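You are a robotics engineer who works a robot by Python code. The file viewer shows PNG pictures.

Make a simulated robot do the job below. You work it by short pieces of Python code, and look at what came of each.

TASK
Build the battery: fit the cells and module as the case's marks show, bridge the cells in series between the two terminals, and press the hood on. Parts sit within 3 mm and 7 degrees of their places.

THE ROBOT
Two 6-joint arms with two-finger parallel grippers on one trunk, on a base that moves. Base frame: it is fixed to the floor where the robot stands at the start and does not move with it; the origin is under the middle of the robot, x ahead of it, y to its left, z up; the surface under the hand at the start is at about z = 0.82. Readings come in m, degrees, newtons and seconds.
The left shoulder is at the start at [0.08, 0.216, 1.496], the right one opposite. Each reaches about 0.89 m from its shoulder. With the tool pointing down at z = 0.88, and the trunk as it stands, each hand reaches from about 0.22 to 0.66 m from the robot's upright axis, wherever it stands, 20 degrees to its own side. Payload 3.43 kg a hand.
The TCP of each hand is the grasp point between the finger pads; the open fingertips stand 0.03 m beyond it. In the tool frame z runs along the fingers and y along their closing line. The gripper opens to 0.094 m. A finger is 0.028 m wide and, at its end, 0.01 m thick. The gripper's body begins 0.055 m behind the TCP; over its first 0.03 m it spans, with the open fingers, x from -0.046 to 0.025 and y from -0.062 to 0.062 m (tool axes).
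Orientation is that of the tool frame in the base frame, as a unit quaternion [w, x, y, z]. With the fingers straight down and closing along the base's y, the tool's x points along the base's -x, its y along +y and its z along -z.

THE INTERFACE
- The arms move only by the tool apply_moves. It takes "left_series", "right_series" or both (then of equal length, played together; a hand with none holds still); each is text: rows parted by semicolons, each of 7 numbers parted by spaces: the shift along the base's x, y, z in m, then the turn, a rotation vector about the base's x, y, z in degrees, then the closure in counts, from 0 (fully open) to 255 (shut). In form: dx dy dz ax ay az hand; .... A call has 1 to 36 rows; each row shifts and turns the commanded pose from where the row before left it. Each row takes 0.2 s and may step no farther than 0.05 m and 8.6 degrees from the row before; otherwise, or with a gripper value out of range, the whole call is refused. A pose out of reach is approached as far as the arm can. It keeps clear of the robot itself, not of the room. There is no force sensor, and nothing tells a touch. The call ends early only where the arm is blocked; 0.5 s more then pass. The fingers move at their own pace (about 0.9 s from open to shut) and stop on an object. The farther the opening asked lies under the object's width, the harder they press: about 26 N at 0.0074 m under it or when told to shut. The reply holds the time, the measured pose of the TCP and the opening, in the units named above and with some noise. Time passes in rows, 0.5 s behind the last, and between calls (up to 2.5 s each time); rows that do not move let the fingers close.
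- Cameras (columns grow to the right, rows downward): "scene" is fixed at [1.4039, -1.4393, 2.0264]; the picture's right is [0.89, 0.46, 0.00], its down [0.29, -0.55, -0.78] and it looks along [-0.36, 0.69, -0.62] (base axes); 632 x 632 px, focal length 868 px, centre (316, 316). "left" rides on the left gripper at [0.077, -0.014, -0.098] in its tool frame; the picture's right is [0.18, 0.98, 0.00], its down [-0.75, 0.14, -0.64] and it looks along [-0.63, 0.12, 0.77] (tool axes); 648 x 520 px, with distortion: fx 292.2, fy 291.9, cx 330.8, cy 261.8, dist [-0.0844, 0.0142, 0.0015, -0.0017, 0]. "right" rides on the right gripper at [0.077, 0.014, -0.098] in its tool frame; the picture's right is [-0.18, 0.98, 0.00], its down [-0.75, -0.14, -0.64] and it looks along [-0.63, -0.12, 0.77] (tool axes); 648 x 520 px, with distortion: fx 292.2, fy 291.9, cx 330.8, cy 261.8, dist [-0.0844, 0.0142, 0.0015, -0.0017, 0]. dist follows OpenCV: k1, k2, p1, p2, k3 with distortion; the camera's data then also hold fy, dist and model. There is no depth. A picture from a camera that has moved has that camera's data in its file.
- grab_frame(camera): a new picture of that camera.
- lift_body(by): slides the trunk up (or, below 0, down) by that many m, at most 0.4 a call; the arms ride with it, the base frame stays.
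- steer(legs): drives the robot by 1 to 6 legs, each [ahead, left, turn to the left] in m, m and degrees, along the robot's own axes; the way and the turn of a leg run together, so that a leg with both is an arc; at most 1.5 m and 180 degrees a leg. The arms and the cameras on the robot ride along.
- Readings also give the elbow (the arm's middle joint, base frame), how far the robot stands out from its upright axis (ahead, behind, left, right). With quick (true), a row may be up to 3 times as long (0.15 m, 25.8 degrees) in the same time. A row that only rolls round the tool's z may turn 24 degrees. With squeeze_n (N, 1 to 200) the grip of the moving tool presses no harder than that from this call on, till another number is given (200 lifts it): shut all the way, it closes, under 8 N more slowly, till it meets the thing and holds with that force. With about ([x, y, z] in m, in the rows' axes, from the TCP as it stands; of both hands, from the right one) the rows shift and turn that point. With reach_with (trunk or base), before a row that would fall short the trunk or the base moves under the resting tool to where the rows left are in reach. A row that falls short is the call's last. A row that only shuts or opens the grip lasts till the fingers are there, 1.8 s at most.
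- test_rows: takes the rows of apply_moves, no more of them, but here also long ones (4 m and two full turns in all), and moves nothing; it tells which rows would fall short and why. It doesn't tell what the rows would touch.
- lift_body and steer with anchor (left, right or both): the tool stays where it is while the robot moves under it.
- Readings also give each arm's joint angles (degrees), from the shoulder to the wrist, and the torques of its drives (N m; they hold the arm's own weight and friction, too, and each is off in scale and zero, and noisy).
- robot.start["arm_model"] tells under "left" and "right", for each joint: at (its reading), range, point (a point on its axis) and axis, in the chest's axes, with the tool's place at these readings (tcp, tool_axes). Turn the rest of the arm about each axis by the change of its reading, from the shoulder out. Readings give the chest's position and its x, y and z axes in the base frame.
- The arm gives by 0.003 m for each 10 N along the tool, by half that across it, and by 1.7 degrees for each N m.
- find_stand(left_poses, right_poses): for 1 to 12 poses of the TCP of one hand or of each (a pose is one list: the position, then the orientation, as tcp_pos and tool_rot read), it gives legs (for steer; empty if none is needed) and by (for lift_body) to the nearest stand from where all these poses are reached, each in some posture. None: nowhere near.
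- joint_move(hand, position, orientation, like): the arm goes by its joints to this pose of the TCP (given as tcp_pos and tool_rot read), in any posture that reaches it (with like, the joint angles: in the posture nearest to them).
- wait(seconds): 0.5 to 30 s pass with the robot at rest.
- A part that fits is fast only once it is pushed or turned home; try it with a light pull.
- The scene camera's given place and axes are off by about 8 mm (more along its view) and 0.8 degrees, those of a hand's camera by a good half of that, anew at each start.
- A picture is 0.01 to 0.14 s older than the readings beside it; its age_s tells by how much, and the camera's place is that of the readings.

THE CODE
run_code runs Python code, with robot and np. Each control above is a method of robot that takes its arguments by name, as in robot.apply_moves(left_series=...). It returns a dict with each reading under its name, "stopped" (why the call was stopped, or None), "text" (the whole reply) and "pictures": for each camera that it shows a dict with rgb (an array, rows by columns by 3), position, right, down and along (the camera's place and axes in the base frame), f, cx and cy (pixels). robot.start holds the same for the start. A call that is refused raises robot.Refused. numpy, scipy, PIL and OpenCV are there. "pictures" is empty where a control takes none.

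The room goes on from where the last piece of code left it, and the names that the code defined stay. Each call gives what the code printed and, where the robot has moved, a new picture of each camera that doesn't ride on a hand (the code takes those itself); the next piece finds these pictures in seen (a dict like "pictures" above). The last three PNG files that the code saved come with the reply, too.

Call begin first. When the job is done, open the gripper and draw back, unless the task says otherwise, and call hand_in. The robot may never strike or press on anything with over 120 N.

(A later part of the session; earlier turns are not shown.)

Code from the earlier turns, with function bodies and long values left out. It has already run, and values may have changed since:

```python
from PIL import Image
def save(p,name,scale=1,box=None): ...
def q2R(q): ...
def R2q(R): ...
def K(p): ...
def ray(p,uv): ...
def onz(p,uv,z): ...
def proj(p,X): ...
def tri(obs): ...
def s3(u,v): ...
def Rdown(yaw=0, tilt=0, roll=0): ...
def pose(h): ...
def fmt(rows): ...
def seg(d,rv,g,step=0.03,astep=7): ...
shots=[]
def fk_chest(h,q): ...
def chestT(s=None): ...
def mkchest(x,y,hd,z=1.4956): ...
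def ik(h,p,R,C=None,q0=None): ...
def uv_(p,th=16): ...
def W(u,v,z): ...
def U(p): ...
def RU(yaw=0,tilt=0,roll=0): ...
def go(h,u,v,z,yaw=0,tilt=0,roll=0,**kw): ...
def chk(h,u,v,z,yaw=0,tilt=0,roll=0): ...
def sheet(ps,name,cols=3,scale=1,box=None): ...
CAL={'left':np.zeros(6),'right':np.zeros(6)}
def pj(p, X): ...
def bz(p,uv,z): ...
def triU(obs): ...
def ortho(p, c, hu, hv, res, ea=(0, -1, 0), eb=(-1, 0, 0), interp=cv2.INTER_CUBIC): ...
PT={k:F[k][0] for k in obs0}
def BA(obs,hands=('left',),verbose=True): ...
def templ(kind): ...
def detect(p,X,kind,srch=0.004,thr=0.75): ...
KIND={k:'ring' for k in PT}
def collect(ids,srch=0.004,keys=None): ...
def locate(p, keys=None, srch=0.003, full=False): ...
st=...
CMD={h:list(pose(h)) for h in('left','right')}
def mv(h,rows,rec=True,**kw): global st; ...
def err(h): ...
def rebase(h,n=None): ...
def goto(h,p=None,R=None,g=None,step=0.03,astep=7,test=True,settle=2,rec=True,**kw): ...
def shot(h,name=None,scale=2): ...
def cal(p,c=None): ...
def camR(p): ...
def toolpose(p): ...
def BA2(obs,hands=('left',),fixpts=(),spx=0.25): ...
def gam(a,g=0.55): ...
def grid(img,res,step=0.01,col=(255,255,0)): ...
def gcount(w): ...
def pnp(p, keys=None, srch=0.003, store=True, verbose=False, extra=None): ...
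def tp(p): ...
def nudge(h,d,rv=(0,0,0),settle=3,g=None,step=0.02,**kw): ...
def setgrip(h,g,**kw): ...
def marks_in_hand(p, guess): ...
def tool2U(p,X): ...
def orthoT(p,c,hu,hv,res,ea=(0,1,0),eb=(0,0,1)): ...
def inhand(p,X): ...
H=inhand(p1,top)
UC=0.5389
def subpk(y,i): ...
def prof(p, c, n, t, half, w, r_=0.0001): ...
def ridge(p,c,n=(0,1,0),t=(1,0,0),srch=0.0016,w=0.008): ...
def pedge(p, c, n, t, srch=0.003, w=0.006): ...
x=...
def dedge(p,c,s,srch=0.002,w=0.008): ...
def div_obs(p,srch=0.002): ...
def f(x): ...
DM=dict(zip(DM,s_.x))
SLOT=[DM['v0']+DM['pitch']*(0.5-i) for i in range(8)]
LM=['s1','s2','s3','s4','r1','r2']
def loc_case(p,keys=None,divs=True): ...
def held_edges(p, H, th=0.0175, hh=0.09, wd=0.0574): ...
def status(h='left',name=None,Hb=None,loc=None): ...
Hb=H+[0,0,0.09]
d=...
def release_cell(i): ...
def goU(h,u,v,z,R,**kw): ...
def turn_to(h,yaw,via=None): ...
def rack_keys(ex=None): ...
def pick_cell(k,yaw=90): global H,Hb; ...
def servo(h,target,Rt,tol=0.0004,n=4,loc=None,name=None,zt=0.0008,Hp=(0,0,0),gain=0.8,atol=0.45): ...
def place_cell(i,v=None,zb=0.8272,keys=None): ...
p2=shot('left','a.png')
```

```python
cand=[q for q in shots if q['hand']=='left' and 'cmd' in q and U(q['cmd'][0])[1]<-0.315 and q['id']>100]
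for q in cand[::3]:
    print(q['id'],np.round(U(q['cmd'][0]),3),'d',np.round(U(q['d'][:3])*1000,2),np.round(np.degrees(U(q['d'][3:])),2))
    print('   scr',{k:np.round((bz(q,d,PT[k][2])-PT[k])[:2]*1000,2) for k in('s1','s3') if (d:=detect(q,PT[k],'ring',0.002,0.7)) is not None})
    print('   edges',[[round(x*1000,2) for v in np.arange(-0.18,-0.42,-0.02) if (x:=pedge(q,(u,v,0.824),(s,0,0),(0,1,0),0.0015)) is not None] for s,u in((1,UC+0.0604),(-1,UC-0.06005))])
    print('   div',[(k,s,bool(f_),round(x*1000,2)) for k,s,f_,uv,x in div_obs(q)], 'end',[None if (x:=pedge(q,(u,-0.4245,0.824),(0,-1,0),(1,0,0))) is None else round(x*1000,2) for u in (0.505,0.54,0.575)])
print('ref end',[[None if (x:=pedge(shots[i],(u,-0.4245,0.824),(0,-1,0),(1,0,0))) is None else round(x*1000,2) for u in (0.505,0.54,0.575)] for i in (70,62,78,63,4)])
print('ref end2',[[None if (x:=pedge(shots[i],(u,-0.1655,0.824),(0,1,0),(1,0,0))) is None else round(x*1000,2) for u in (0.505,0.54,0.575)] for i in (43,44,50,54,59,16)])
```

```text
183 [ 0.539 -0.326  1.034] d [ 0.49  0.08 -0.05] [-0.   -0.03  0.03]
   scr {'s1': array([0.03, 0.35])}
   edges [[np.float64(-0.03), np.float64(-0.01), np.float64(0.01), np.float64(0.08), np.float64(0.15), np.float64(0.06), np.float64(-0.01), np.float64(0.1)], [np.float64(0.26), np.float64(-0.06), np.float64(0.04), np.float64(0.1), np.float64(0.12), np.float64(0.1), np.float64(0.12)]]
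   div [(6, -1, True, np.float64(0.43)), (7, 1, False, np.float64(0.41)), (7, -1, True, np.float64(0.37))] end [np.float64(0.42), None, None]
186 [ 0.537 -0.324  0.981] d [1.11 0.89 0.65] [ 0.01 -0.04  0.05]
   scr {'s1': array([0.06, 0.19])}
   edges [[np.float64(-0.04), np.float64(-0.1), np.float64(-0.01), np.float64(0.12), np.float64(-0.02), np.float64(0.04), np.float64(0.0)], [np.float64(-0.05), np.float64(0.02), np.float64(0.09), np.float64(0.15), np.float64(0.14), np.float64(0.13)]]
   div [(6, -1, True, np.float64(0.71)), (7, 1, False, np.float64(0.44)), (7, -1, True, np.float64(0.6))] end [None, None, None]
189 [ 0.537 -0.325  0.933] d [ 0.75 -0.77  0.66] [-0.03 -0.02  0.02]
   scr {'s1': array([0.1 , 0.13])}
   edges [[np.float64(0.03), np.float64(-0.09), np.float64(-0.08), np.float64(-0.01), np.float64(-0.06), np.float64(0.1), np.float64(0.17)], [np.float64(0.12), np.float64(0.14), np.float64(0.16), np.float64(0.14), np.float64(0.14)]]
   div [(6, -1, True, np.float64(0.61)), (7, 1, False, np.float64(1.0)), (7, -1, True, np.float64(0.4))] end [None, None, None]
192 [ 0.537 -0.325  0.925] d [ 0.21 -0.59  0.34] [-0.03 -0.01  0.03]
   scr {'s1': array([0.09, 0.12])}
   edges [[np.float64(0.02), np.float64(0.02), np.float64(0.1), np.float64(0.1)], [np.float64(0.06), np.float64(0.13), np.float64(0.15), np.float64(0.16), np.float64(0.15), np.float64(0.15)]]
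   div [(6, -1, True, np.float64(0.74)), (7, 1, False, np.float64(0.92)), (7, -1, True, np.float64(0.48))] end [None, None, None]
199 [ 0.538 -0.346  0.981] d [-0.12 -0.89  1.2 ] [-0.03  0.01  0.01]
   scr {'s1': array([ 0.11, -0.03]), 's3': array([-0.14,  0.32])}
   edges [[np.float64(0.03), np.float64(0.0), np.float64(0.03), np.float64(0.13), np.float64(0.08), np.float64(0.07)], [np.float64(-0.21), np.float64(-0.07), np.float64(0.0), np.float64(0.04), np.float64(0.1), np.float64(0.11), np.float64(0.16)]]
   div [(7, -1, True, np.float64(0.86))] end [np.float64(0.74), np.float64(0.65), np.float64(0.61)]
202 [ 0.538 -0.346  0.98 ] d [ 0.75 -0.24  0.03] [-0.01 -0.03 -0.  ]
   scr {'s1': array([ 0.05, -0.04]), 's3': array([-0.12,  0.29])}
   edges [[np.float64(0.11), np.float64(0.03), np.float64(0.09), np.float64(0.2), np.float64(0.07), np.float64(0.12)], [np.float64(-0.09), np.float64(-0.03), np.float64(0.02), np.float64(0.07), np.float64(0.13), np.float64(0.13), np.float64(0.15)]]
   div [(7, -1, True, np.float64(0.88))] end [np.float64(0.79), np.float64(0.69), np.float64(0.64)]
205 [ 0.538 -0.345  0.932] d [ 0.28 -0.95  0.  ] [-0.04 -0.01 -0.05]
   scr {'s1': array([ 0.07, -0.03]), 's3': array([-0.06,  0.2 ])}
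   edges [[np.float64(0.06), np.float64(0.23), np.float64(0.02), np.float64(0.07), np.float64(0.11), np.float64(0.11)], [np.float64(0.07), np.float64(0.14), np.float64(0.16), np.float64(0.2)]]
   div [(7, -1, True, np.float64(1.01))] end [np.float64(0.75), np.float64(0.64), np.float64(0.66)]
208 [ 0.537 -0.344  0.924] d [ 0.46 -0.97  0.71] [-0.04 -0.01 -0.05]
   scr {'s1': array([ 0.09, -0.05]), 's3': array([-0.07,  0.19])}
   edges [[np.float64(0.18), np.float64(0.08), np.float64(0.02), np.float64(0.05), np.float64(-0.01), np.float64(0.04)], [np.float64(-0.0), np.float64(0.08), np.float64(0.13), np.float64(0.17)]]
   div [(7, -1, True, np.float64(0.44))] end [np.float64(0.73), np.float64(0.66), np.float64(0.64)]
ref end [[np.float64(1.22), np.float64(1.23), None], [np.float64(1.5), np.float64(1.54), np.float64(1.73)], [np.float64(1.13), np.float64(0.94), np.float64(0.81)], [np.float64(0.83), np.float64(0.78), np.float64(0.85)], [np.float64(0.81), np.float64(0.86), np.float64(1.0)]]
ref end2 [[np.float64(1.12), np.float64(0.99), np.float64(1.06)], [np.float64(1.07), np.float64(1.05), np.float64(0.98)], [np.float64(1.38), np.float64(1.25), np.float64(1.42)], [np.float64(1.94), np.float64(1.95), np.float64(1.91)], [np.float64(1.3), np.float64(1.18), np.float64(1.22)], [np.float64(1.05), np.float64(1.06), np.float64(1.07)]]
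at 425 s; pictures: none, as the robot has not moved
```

```python
DM['v0']=-0.22115; DM['pitch']=0.022; PT['s3']=np.array([0.5911,-0.4171,0.8257]); PT['s1']=np.array([0.4869,-0.4170,0.8258])
SLOT=[DM['v0']+DM['pitch']*(0.5-i) for i in range(8)]; print(np.array(SLOT))
place_cell(7); release_cell(7)
```

```text
[-0.2102 -0.2322 -0.2541 -0.2762 -0.2982 -0.3201 -0.3422 -0.3641]
   (['s1', 's3'], 11, 0, 0.54) pt [ 0.5369 -0.366   0.9348] rot [ 0.09 -0.23 -0.07] cmd z 1.0347 lag [-2.3 -0.  -0.2] tq [-0.01, 17.37, 0.56, 8.66, 0.03, 0.22, -0.1] 0.0578
  servo (['s1', 's3'], 10, 0, 0.52) err mm [-0.37  0.58  0.32] deg [-0.01  0.34  0.09]
  servo (['s1', 's3'], 10, 0, 0.59) err mm [ 0.74 -0.37 -0.42] deg [-0.08  0.3   0.09]
  servo (['s1', 's3'], 10, 0, 0.69) err mm [-0.89  0.04 -0.08] deg [-0.05  0.19  0.09]
  servo (['s1', 's3'], 10, 0, 0.64) err mm [ 0.19  0.63 -0.37] deg [-0.17  0.38  0.1 ]
  servo (['s1', 's3'], 10, 0, 0.76) err mm [ 0.4   0.56 -0.01] deg [ 0.14 -0.25  0.1 ]
   (['s1', 's3'], 11, 0, 0.53) pt [ 0.5388 -0.3628  0.8687] rot [-0.04  0.23 -0.09] cmd z 0.9695 lag [-1.2  1.6 -1.1] tq [0.02, 18.06, 0.47, 8.95, -0.15, 0.54, -0.08] 0.0578
   (['s1', 's3'], 9, 0, 0.63) pt [ 0.5387 -0.3632  0.852 ] rot [ 0.4   0.09 -0.08] cmd z 0.9515 lag [-1.6  1.2  0.2] tq [-2.06, 18.19, 0.46, 9.34, 0.79, 0.7, -0.06] 0.0578
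   (['s1', 's3'], 8, 0, 0.6) pt [ 0.5386 -0.3634  0.833 ] rot [ 0.22  0.06 -0.01] cmd z 0.9335 lag [-1.8  1.9 -0.8] tq [-1.44, 18.19, 0.47, 9.38, 0.46, 0.76, -0.1] 0.0578
  servo (['s1', 's3'], 8, 0, 0.58) err mm [ 0.26 -0.78 -0.  ] deg [-0.22 -0.29  0.01]
  servo (['s1', 's3'], 8, 0, 0.42) err mm [ 0.25 -0.86 -0.18] deg [-0.38 -0.35  0.05]
  servo (['s1', 's3'], 8, 0, 0.66) err mm [ 0.16 -0.72 -0.44] deg [-0.41 -0.45  0.04]
   (['s1', 's3'], 7, 0, 0.82) pt [ 0.5395 -0.3639  0.8271] rot [0.48 0.22 0.08] cmd z 0.9251 lag [-1.1  2.6  1.7] tq [-1.61, 17.71, 0.41, 9.24, 0.55, 1.03, -0.16] 0.0578
  placed {('plus', 1): array([ 0.5467, -0.3642,  0.9172]), ('plus', -1): array([ 0.5327, -0.3639,  0.9172]), ('minus', 1): array([ 0.5466, -0.3646,  0.9172]), ('minus', -1): array([ 0.5327, -0.364 ,  0.9172])}
at 446 s; pictures: scene, b.png
```

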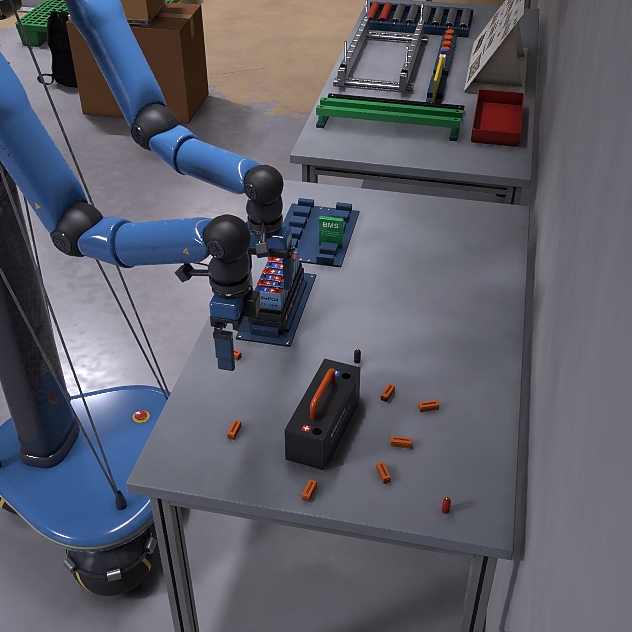

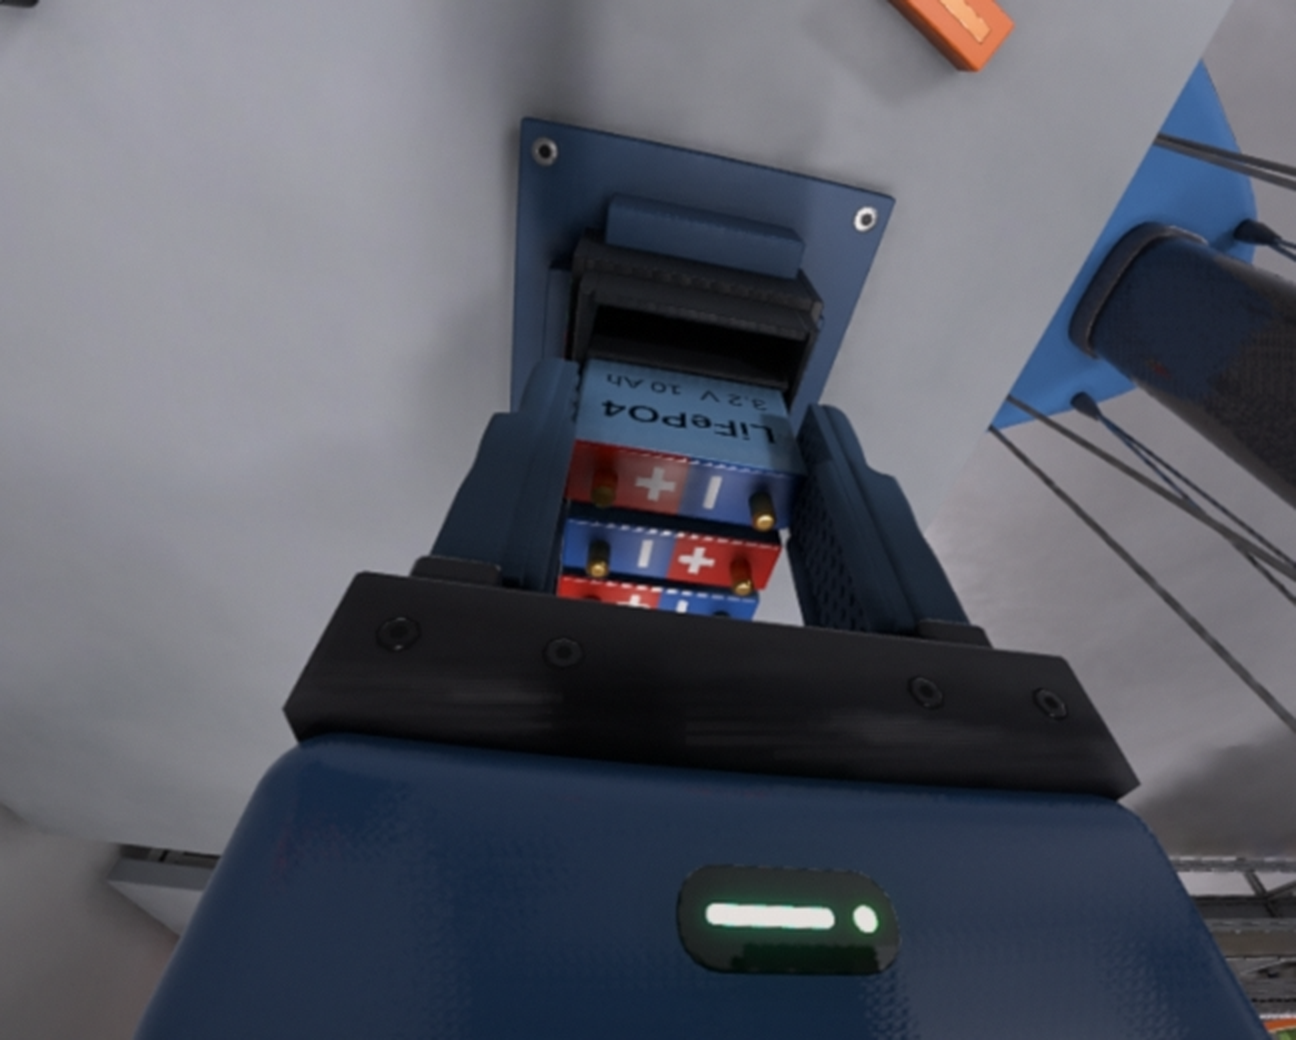

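```python
c=np.array([0.6090,-0.0447,0.9038]); off=-0.0065
u0=U(CMD['left'][0]); go('left',u0[0],u0[1],0.99,90,settle=0,g=gcount(0.078))
go('left',c[0],c[1]+off,0.99,90,settle=0); go('left',c[0],c[1]+off,0.952,90,settle=3,step=0.015)
p=shot('left'); q=pnp(p,keys=rack_keys()); e=np.array([c[0],c[1]+off,0.952])-tp(p)[0]; print(q,e*1000); assert abs(e).max()<0.005
im0=grid(ortho(p,c,0.035,0.015,0.0001),0.0001)
nudge('left',e+[0,0,0.9115-0.952],step=0.012)
p=servo('left',(c[0],c[1]+off,0.9115),RU(90),loc=lambda p:pnp(p,keys=rack_keys()),tol=0.0008,zt=0.0012,n=4)
im1=grid(ortho(p,c,0.035,0.015,0.0001),0.0001)
print(setgrip('left',255)); p1=shot('left','a.png'); print(pnp(p1,keys=rack_keys(),verbose=True),tp(p1))
Image.fromarray(np.hstack([im0,im1,grid(ortho(p1,c,0.035,0.015,0.0001),0.0001)])).save('b.png')
H=inhand(p1,c); print(H)
```

```text
(2, 0.08) [ 0.4567 -0.6755  0.6978]
  servo (2, 0.09) err mm [ 1.36 -0.17  0.66] deg [-0.11  0.14 -0.15]
  servo (2, 0.04) err mm [-0.01  0.47  0.64] deg [-0.06  0.12 -0.12]
0.0571
['r1', 'r2']
(2, 0.03) (array([ 0.6085, -0.0512,  0.9109]), array([ 0.1479, -0.1795,  0.1056]))
[-0.0065 -0.0005  0.0071]
at 455 s; pictures: scene, a.png, b.png
```

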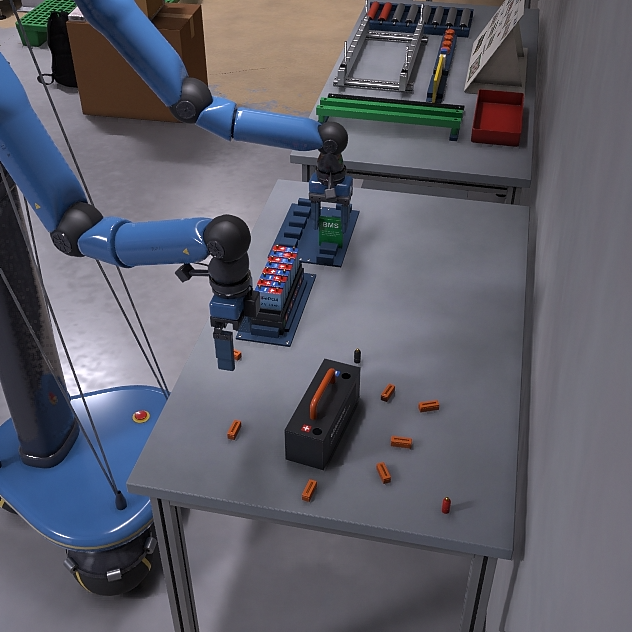

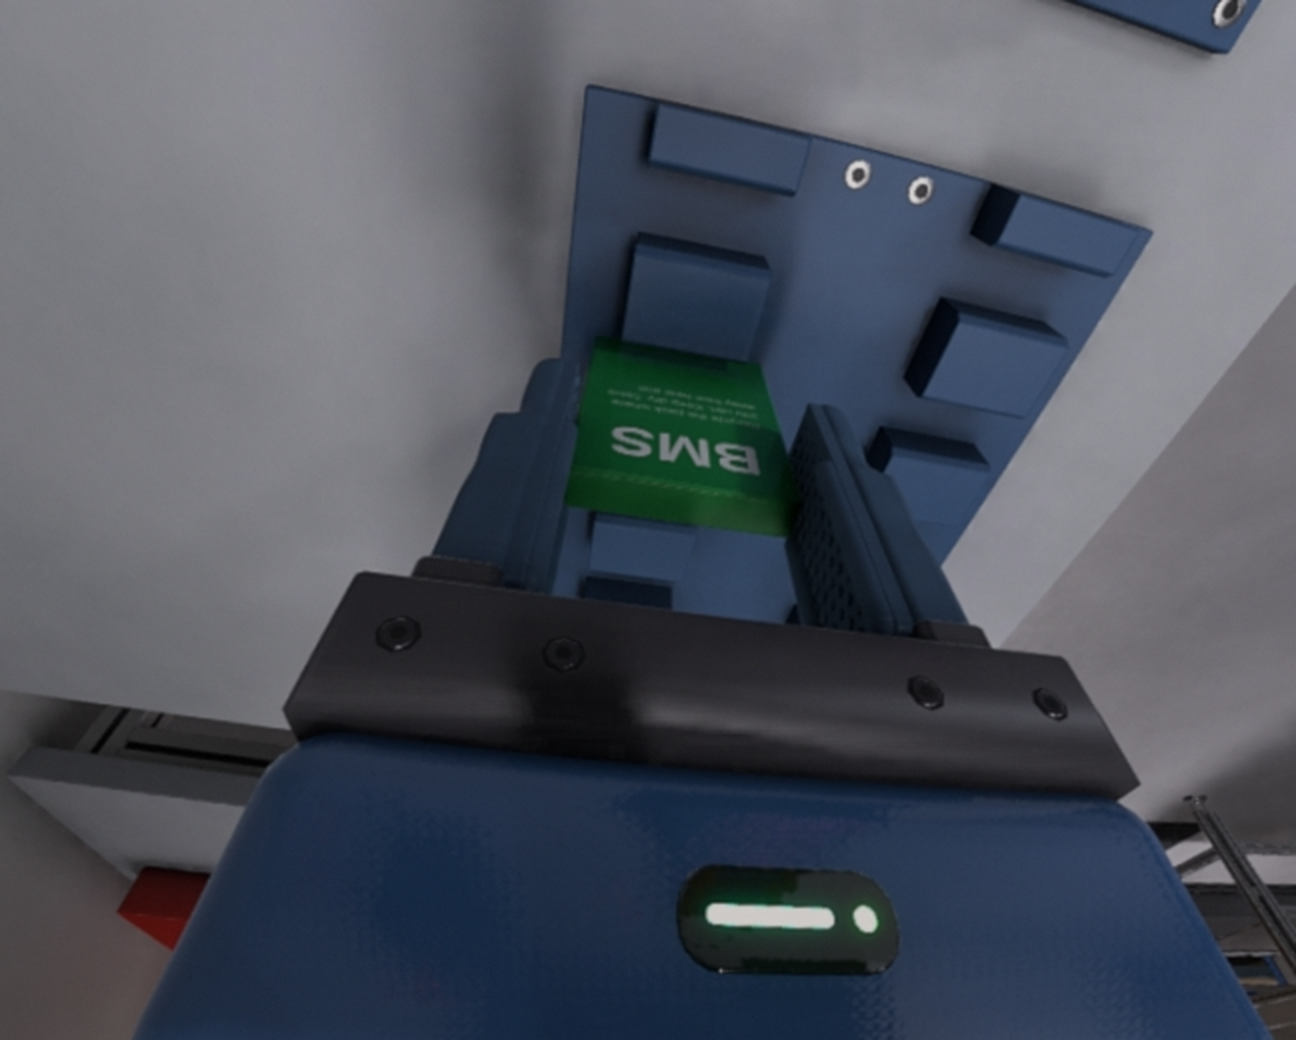

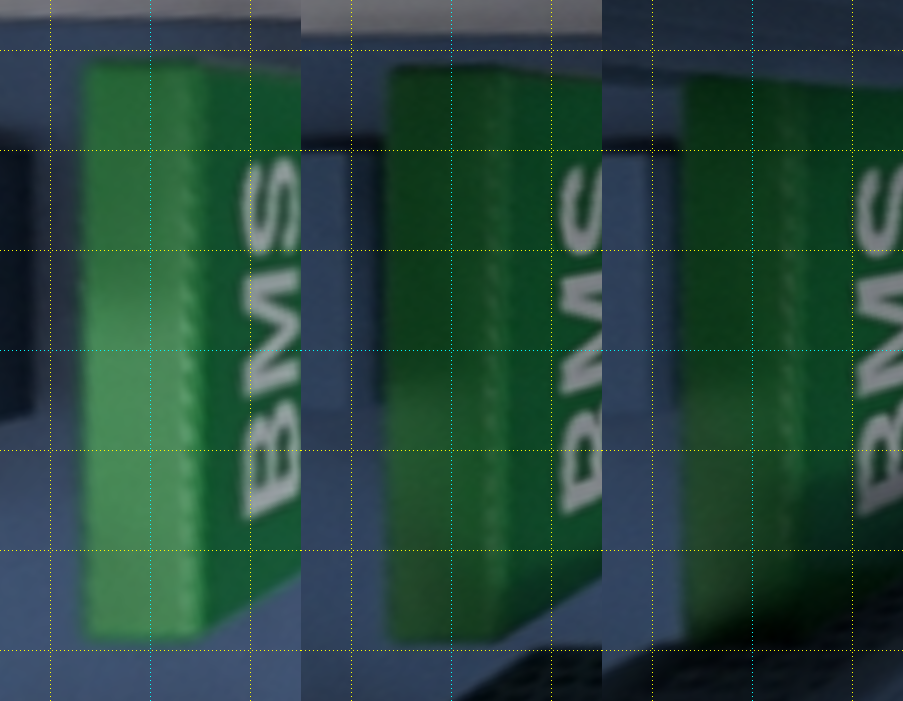

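```python
H=np.array([-0.0069,0,0.0074]); Hb=H+[0,0,0.08]
nudge('left',(0,0,0.03),step=0.01,settle=0); u0=U(CMD['left'][0]); go('left',u0[0],u0[1],1.034,90,step=0.025,settle=2)
p2=shot('left','a.png'); print(held_edges(p2,H,th=0.0115,hh=0.08),st['left_opening'])
Image.fromarray(grid(gam(orthoT(p2,(H[0]+0.00575,0,0.047),0.05,0.04,0.000125),0.8),0.000125)).save('b.png')
```

```text
[-1.22 -1.17 -1.32 -1.96 -0.86] 0.0571
at 457 s; pictures: scene, a.png, b.png
```

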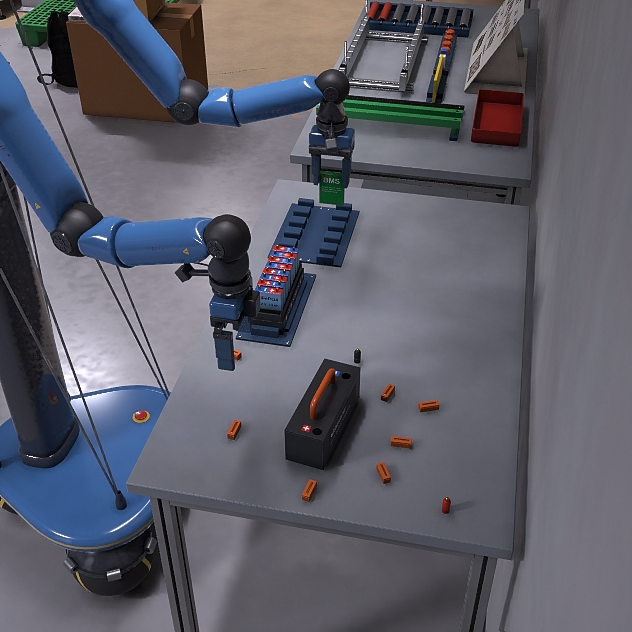

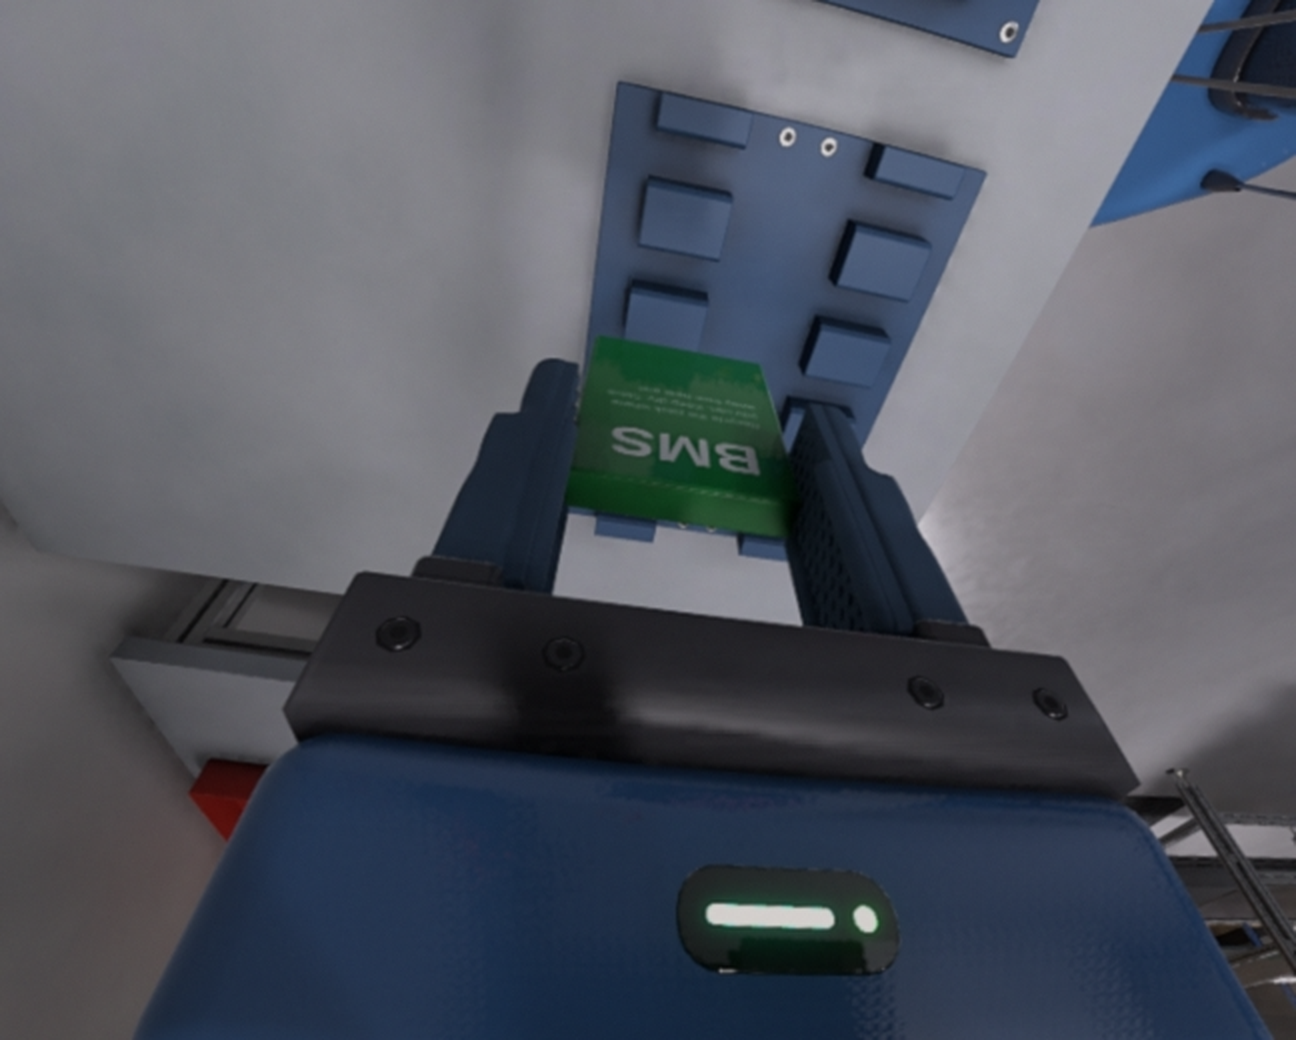

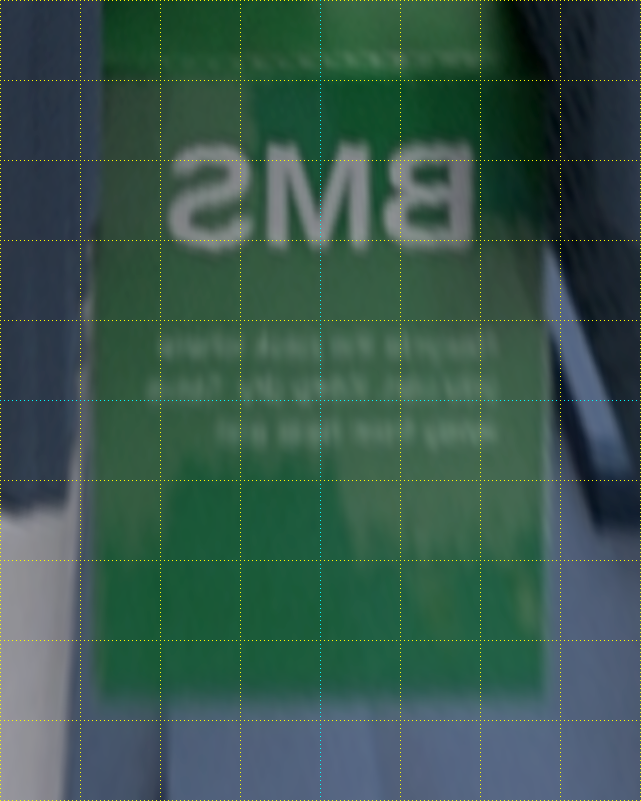

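```python
H=np.array([-0.0072,0,0.0074]); Hb=H+[0,0,0.08]
place_cell(None,v=-0.3829)
setgrip('left',gcount(0.076)); nudge('left',(0,0,0.05),step=0.015,settle=2)
shot('left','a.png')
```

```text
(['s1', 's3'], 10, 0, 0.7) pt [ 0.5376 -0.3849  0.9333] rot [ 0.02 -0.13  0.15] cmd z 1.0224 lag [-1.4  0.  -1.7] tq [-0.37, 16.29, 0.46, 8.66, 0.03, 0.08, -0.04] 0.0571
  servo (['s1', 's3'], 10, 0, 0.72) err mm [-1.84  0.87 -2.51] deg [-0.1   0.15 -0.08]
  servo (['s1', 's3'], 10, 0, 0.63) err mm [ 0.36 -0.06  0.1 ] deg [-0.03  0.07 -0.15]
   (['s1', 's3'], 10, 0, 0.46) pt [ 0.539  -0.3836  0.8687] rot [ 0.05 -0.14  0.05] cmd z 0.9571 lag [-0.  -0.3 -1. ] tq [-0.81, 15.98, 0.61, 8.38, 0.21, 0.04, -0.04] 0.0571
   (['s1', 's3'], 6, 0, 0.67) pt [ 0.539  -0.3835  0.8507] rot [ 0.06 -0.36  0.07] cmd z 0.9391 lag [-0.4 -0.6 -1. ] tq [-0.99, 15.38, 0.45, 8.0, 0.33, -0.35, -0.03] 0.0571
   (['s1', 's3'], 5, 0, 0.65) pt [ 0.5389 -0.3827  0.8319] rot [-0.15 -0.17  0.12] cmd z 0.9211 lag [-0.1  0.1 -1.8] tq [0.77, 15.59, 0.39, 7.96, -0.38, -0.15, -0.1] 0.0571
  servo (['s1', 's3'], 5, 0, 0.65) err mm [ 0.   -0.17  0.  ] deg [ 0.15  0.17 -0.12]
   (['s1', 's3'], 5, 0, 0.73) pt [ 0.5393 -0.3826  0.8279] rot [ 0.11 -0.21  0.11] cmd z 0.9144 lag [ 0.2 -0.1  0.9] tq [-0.33, 14.44, 0.41, 6.89, -0.02, 0.36, -0.07] 0.0571
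at 473 s; pictures: scene, b.png, a.png
```

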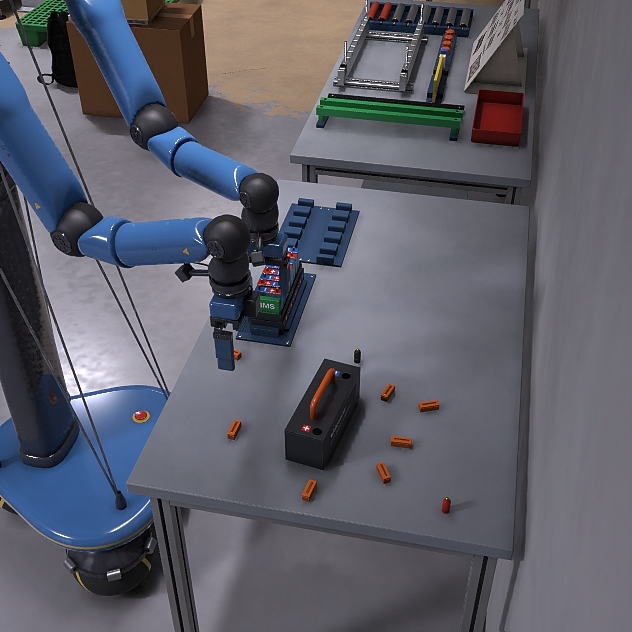

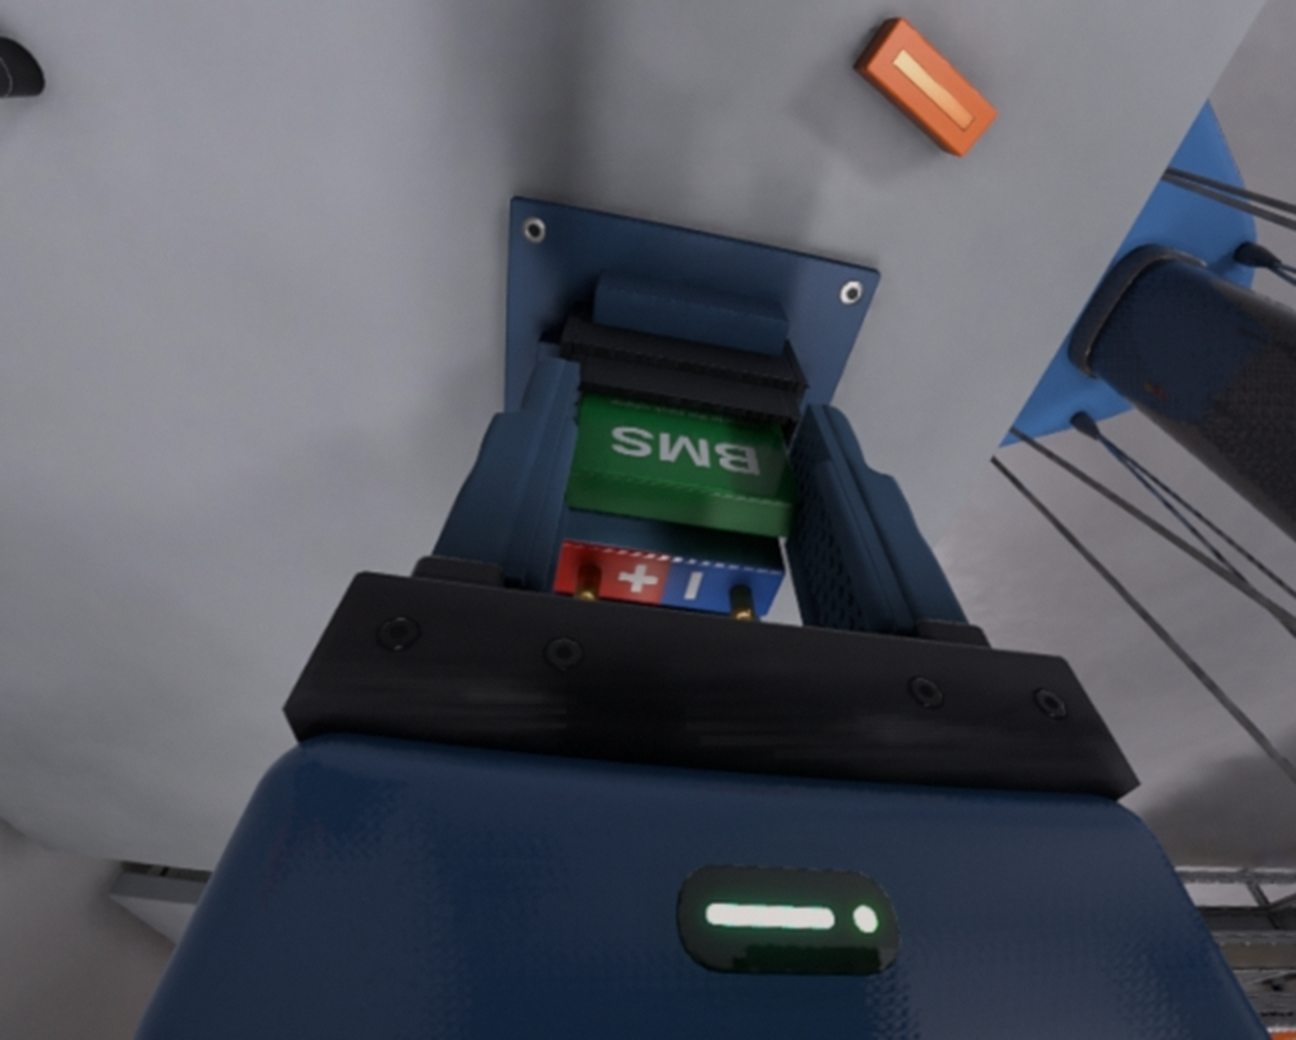

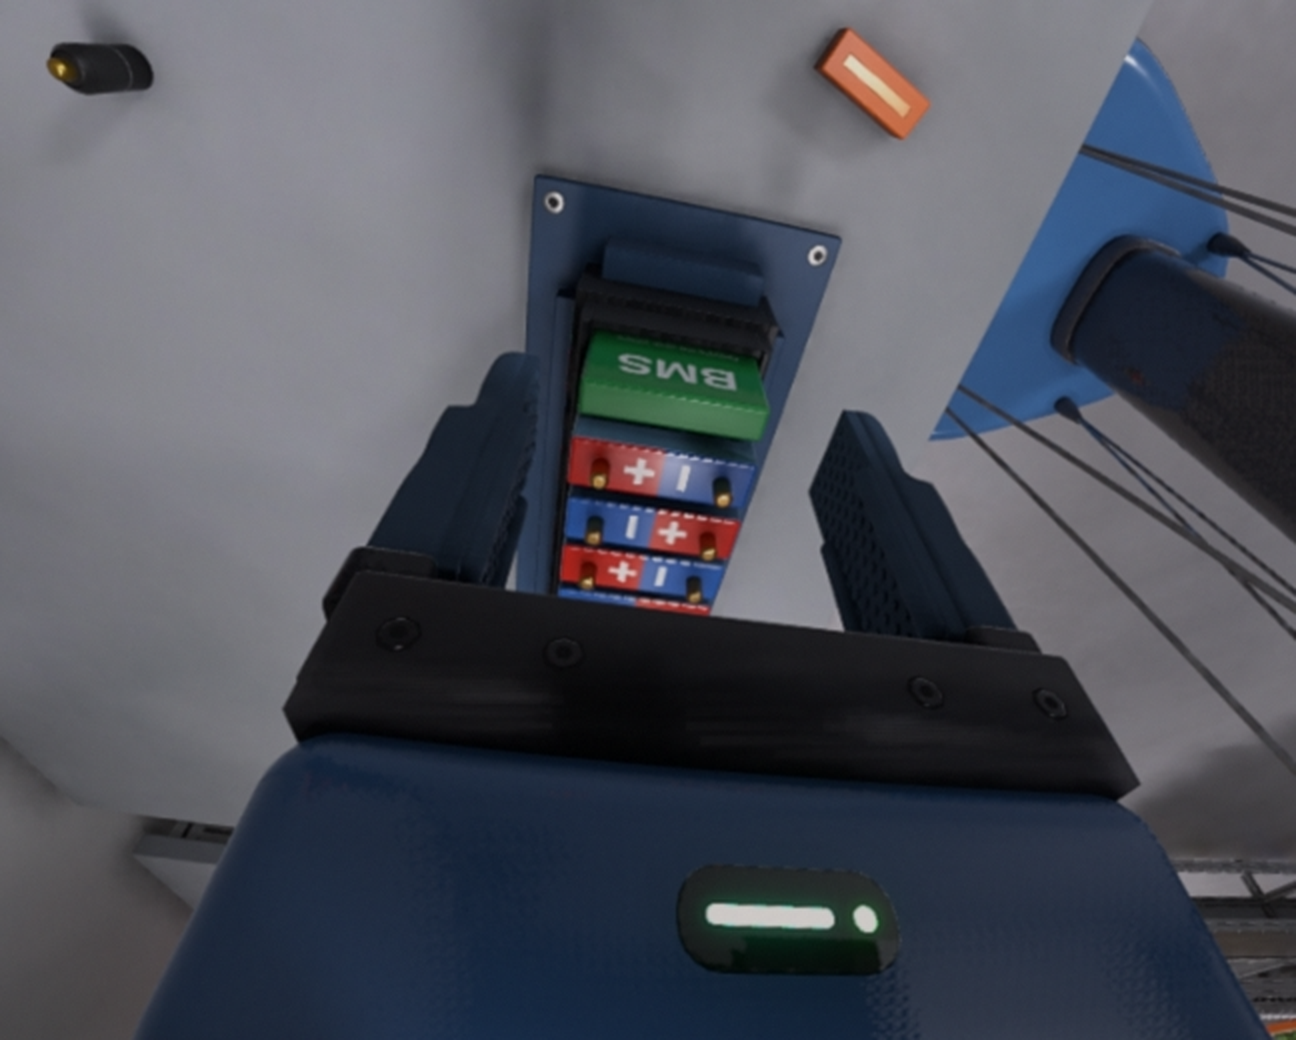

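```python
for k in list(PT):
    if k[0] in 'AB': PT.pop(k); KIND.pop(k)
for i in range(8):
    s=1 if i%2==0 else -1
    PT['c%dp'%i]=np.array([UC-s*0.0069,SLOT[i],0.9174]); KIND['c%dp'%i]='plus'; PT['c%dm'%i]=np.array([UC+s*0.0069,SLOT[i],0.9174]); KIND['c%dm'%i]='minus'
n0=len(shots)
go('left',0.54,-0.38,1.02,90,g=0)
for v in [(0.54,-0.33,1.03,60,0,0),(0.55,-0.29,1.03,0,0,0),(0.55,-0.29,1.03,-45,0,0),(0.55,-0.24,1.03,0,0,0),(0.55,-0.22,1.03,90,0,0)]:
    go('left',*v,settle=4); shot('left')
go('left',0.54,0.05,1.03,0)
for v in [(0.55,-0.36,1.04,0,0,0),(0.55,-0.29,1.03,0,0,0),(0.55,-0.29,1.03,45,0,0),(0.56,-0.3,1.0,0,0,0),(0.55,-0.33,1.03,-45,0,0),(0.55,-0.36,1.03,-90,0,0),(0.55,-0.33,1.03,0,0,0),(0.55,-0.35,1.03,90,0,0)]:
    go('right',*v,settle=4); shot('right')
ids=list(range(n0,len(shots)))
for i in ids: pnp(shots[i],keys=LM)
o=collect(ids,0.003); c0={h:CAL[h].copy() for h in CAL}
BA2(o,hands=(),fixpts=['s1','s2','s3','s4','r1','r2','r3','r4'])
for i in range(8): print(i,len(o['c%dp'%i]),len(o['c%dm'%i]),PT['c%dp'%i],PT['c%dm'%i],((PT['c%dp'%i]+PT['c%dm'%i])/2-[UC,SLOT[i],0.9174])*1000)
save(shots[ids[8]],'a.png',3,(100,0,560,330))
Image.fromarray(grid(ortho(shots[ids[8]],(UC,-0.295,0.9172),0.045,0.11,0.00015),0.00015)).save('b.png')
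```

```text
goto err [ 4.7821 -1.153  -0.9025  0.0476  0.3406 -0.0289]
goto err [ 2.5959 -0.1647 -1.8089  0.1829  0.1381 -0.2127]
px rms 0.06767856600964532 219
view corr sd [0.4906 0.6881 0.435  0.0533 0.0563 0.0464]
0 9 10 [ 0.5317 -0.2101  0.9178] [ 0.5454 -0.2101  0.9178] [-0.3427  0.0708  0.4112]
1 11 10 [ 0.546  -0.2318  0.9178] [ 0.5322 -0.2318  0.9179] [0.1939 0.3289 0.4858]
2 11 11 [ 0.5318 -0.2536  0.9179] [ 0.5456 -0.2535  0.9179] [-0.2097  0.5934  0.4957]
3 11 11 [ 0.5462 -0.2758  0.9178] [ 0.5324 -0.2757  0.9178] [0.3758 0.4027 0.4361]
4 11 11 [ 0.5318 -0.2984  0.9179] [ 0.5456 -0.2984  0.9179] [-0.1942 -0.2535  0.4797]
5 11 11 [ 0.5457 -0.3204  0.9178] [ 0.5319 -0.3204  0.9179] [-0.1297 -0.2313  0.4677]
6 12 12 [ 0.5319 -0.3416  0.9179] [ 0.5457 -0.3416  0.9179] [-0.1014  0.5062  0.492 ]
7 12 11 [ 0.5466 -0.3645  0.9178] [ 0.5328 -0.3645  0.9179] [ 0.7944 -0.3254  0.4719]
at 511 s; pictures: scene, a.png, b.png
```

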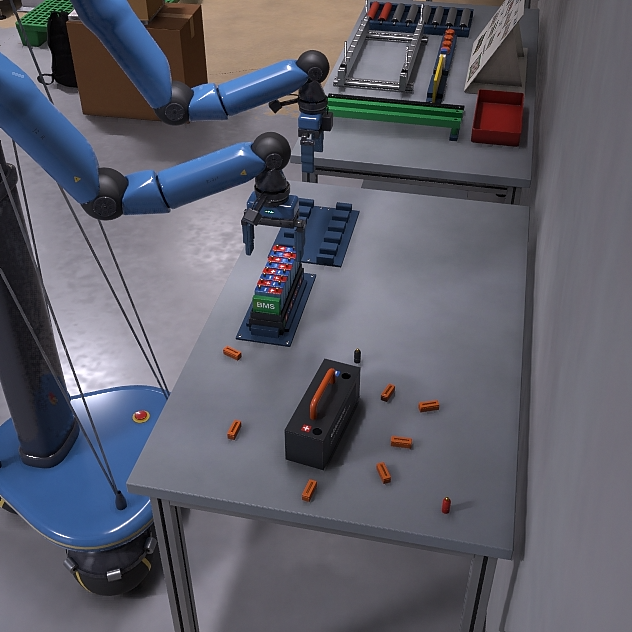

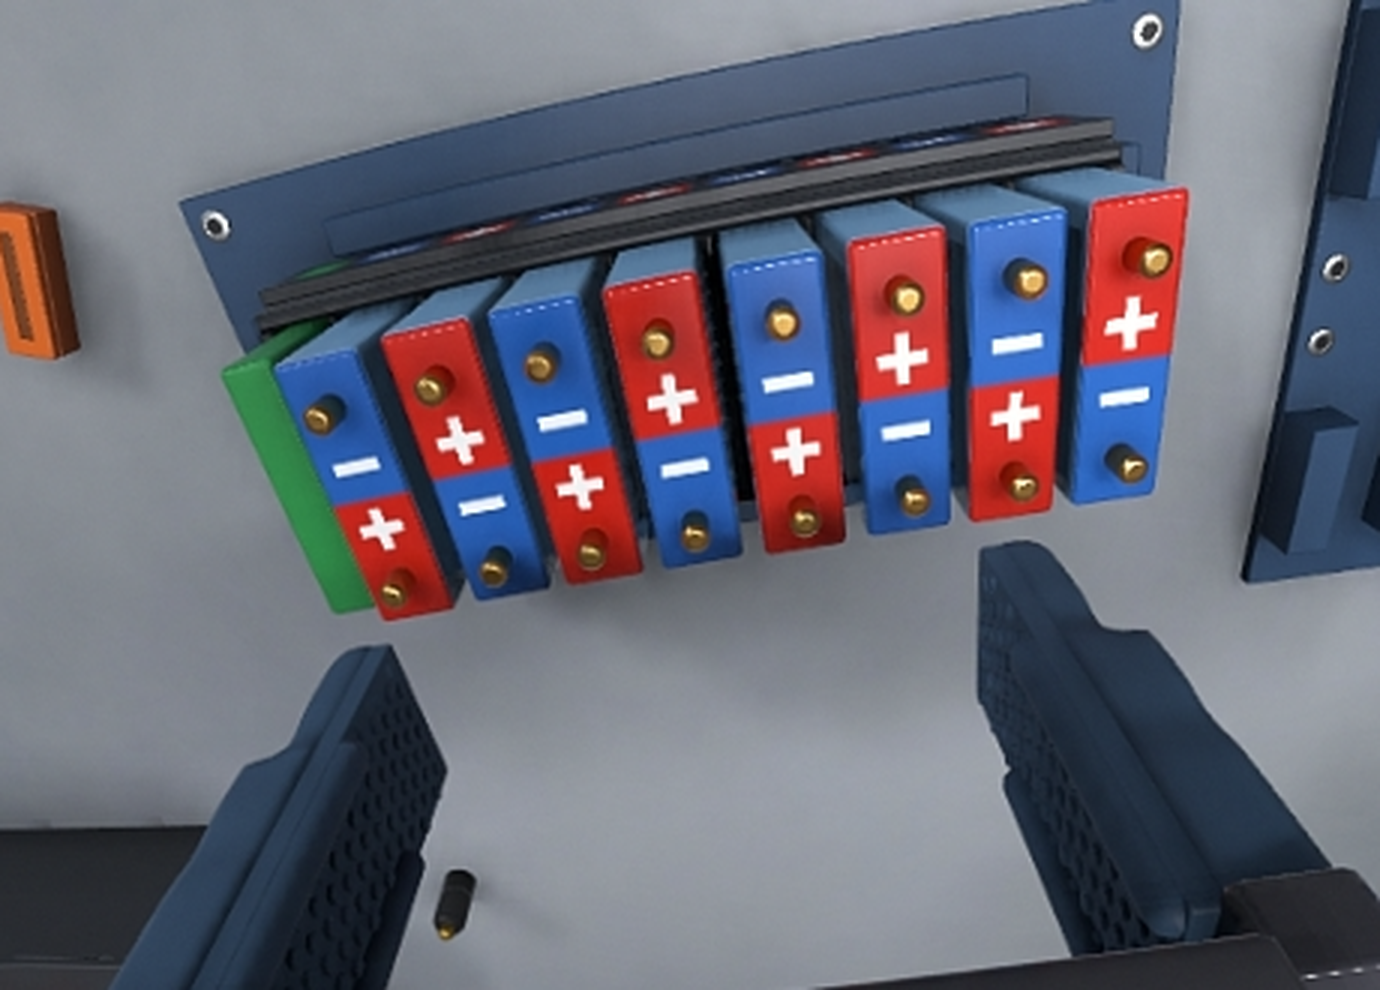

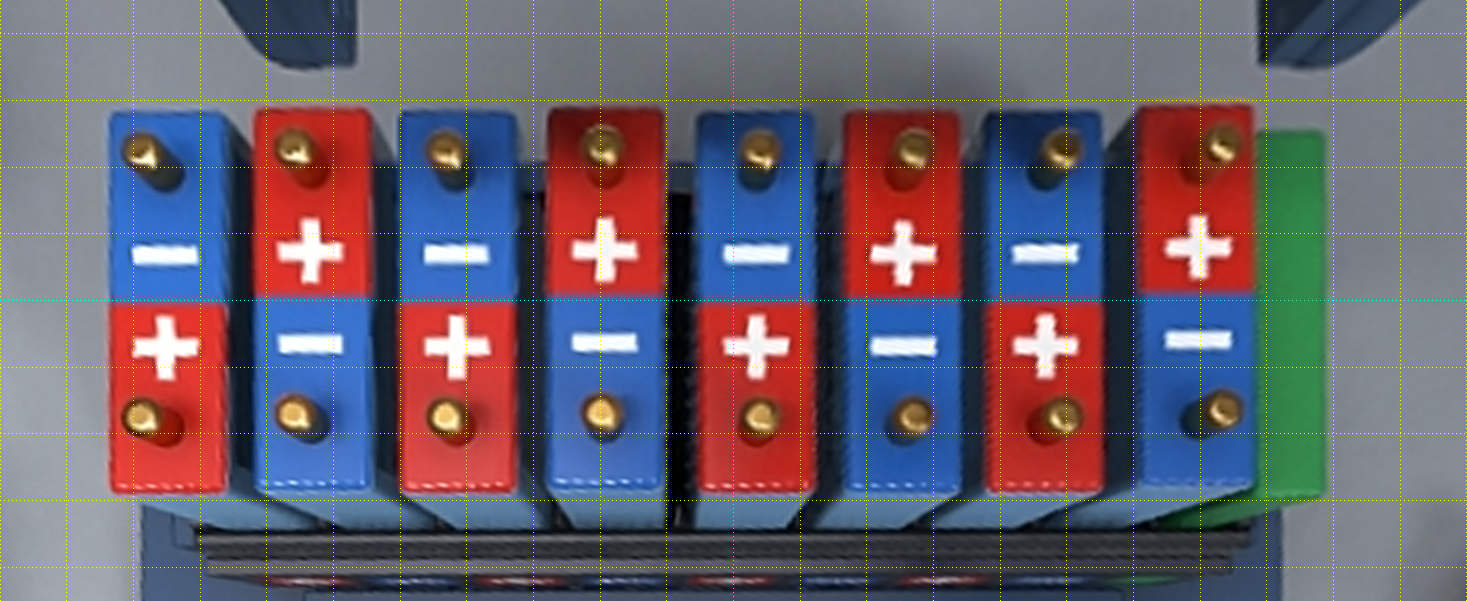

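```python
CC=[(PT['c%dp'%i]+PT['c%dm'%i])/2 for i in range(8)]
rows=[]
for z in (0.9178,0.9258,0.9278):
    rows.append(np.hstack([grid(ortho(shots[i],(CC[3][0],CC[3][1],z),0.03,0.009,0.0001),0.0001) for i in ids[:1]+ids[5:]]))
Image.fromarray(np.vstack(rows)).save('a.png')
n0=len(shots)
for v in [(0.53,-0.45,1.0,90,0,0),(0.52,-0.47,0.93,50,0,0),(0.52,-0.49,0.90,0,0,0),(0.50,-0.48,0.90,0,-20,0),(0.52,-0.50,0.92,-50,0,0)]:
    go('right',*v,settle=4); p=shot('right'); print(pnp(p))
idb=list(range(n0,len(shots)))
sheet([shots[i] for i in idb],'b.png',3,1,(0,0,648,340))
```

```text
goto err [ 0.3249 -1.3478 -3.0089 -0.0691  0.0915 -0.1214]
(10, 0.07)
(2, 0.04)
goto err [ 3.5347  0.7948 -2.4889 -0.0501  0.4697 -0.3851]
(2, 0.02)
(4, 0.17)
(2, 0.02)
at 522 s; pictures: scene, a.png, b.png
```

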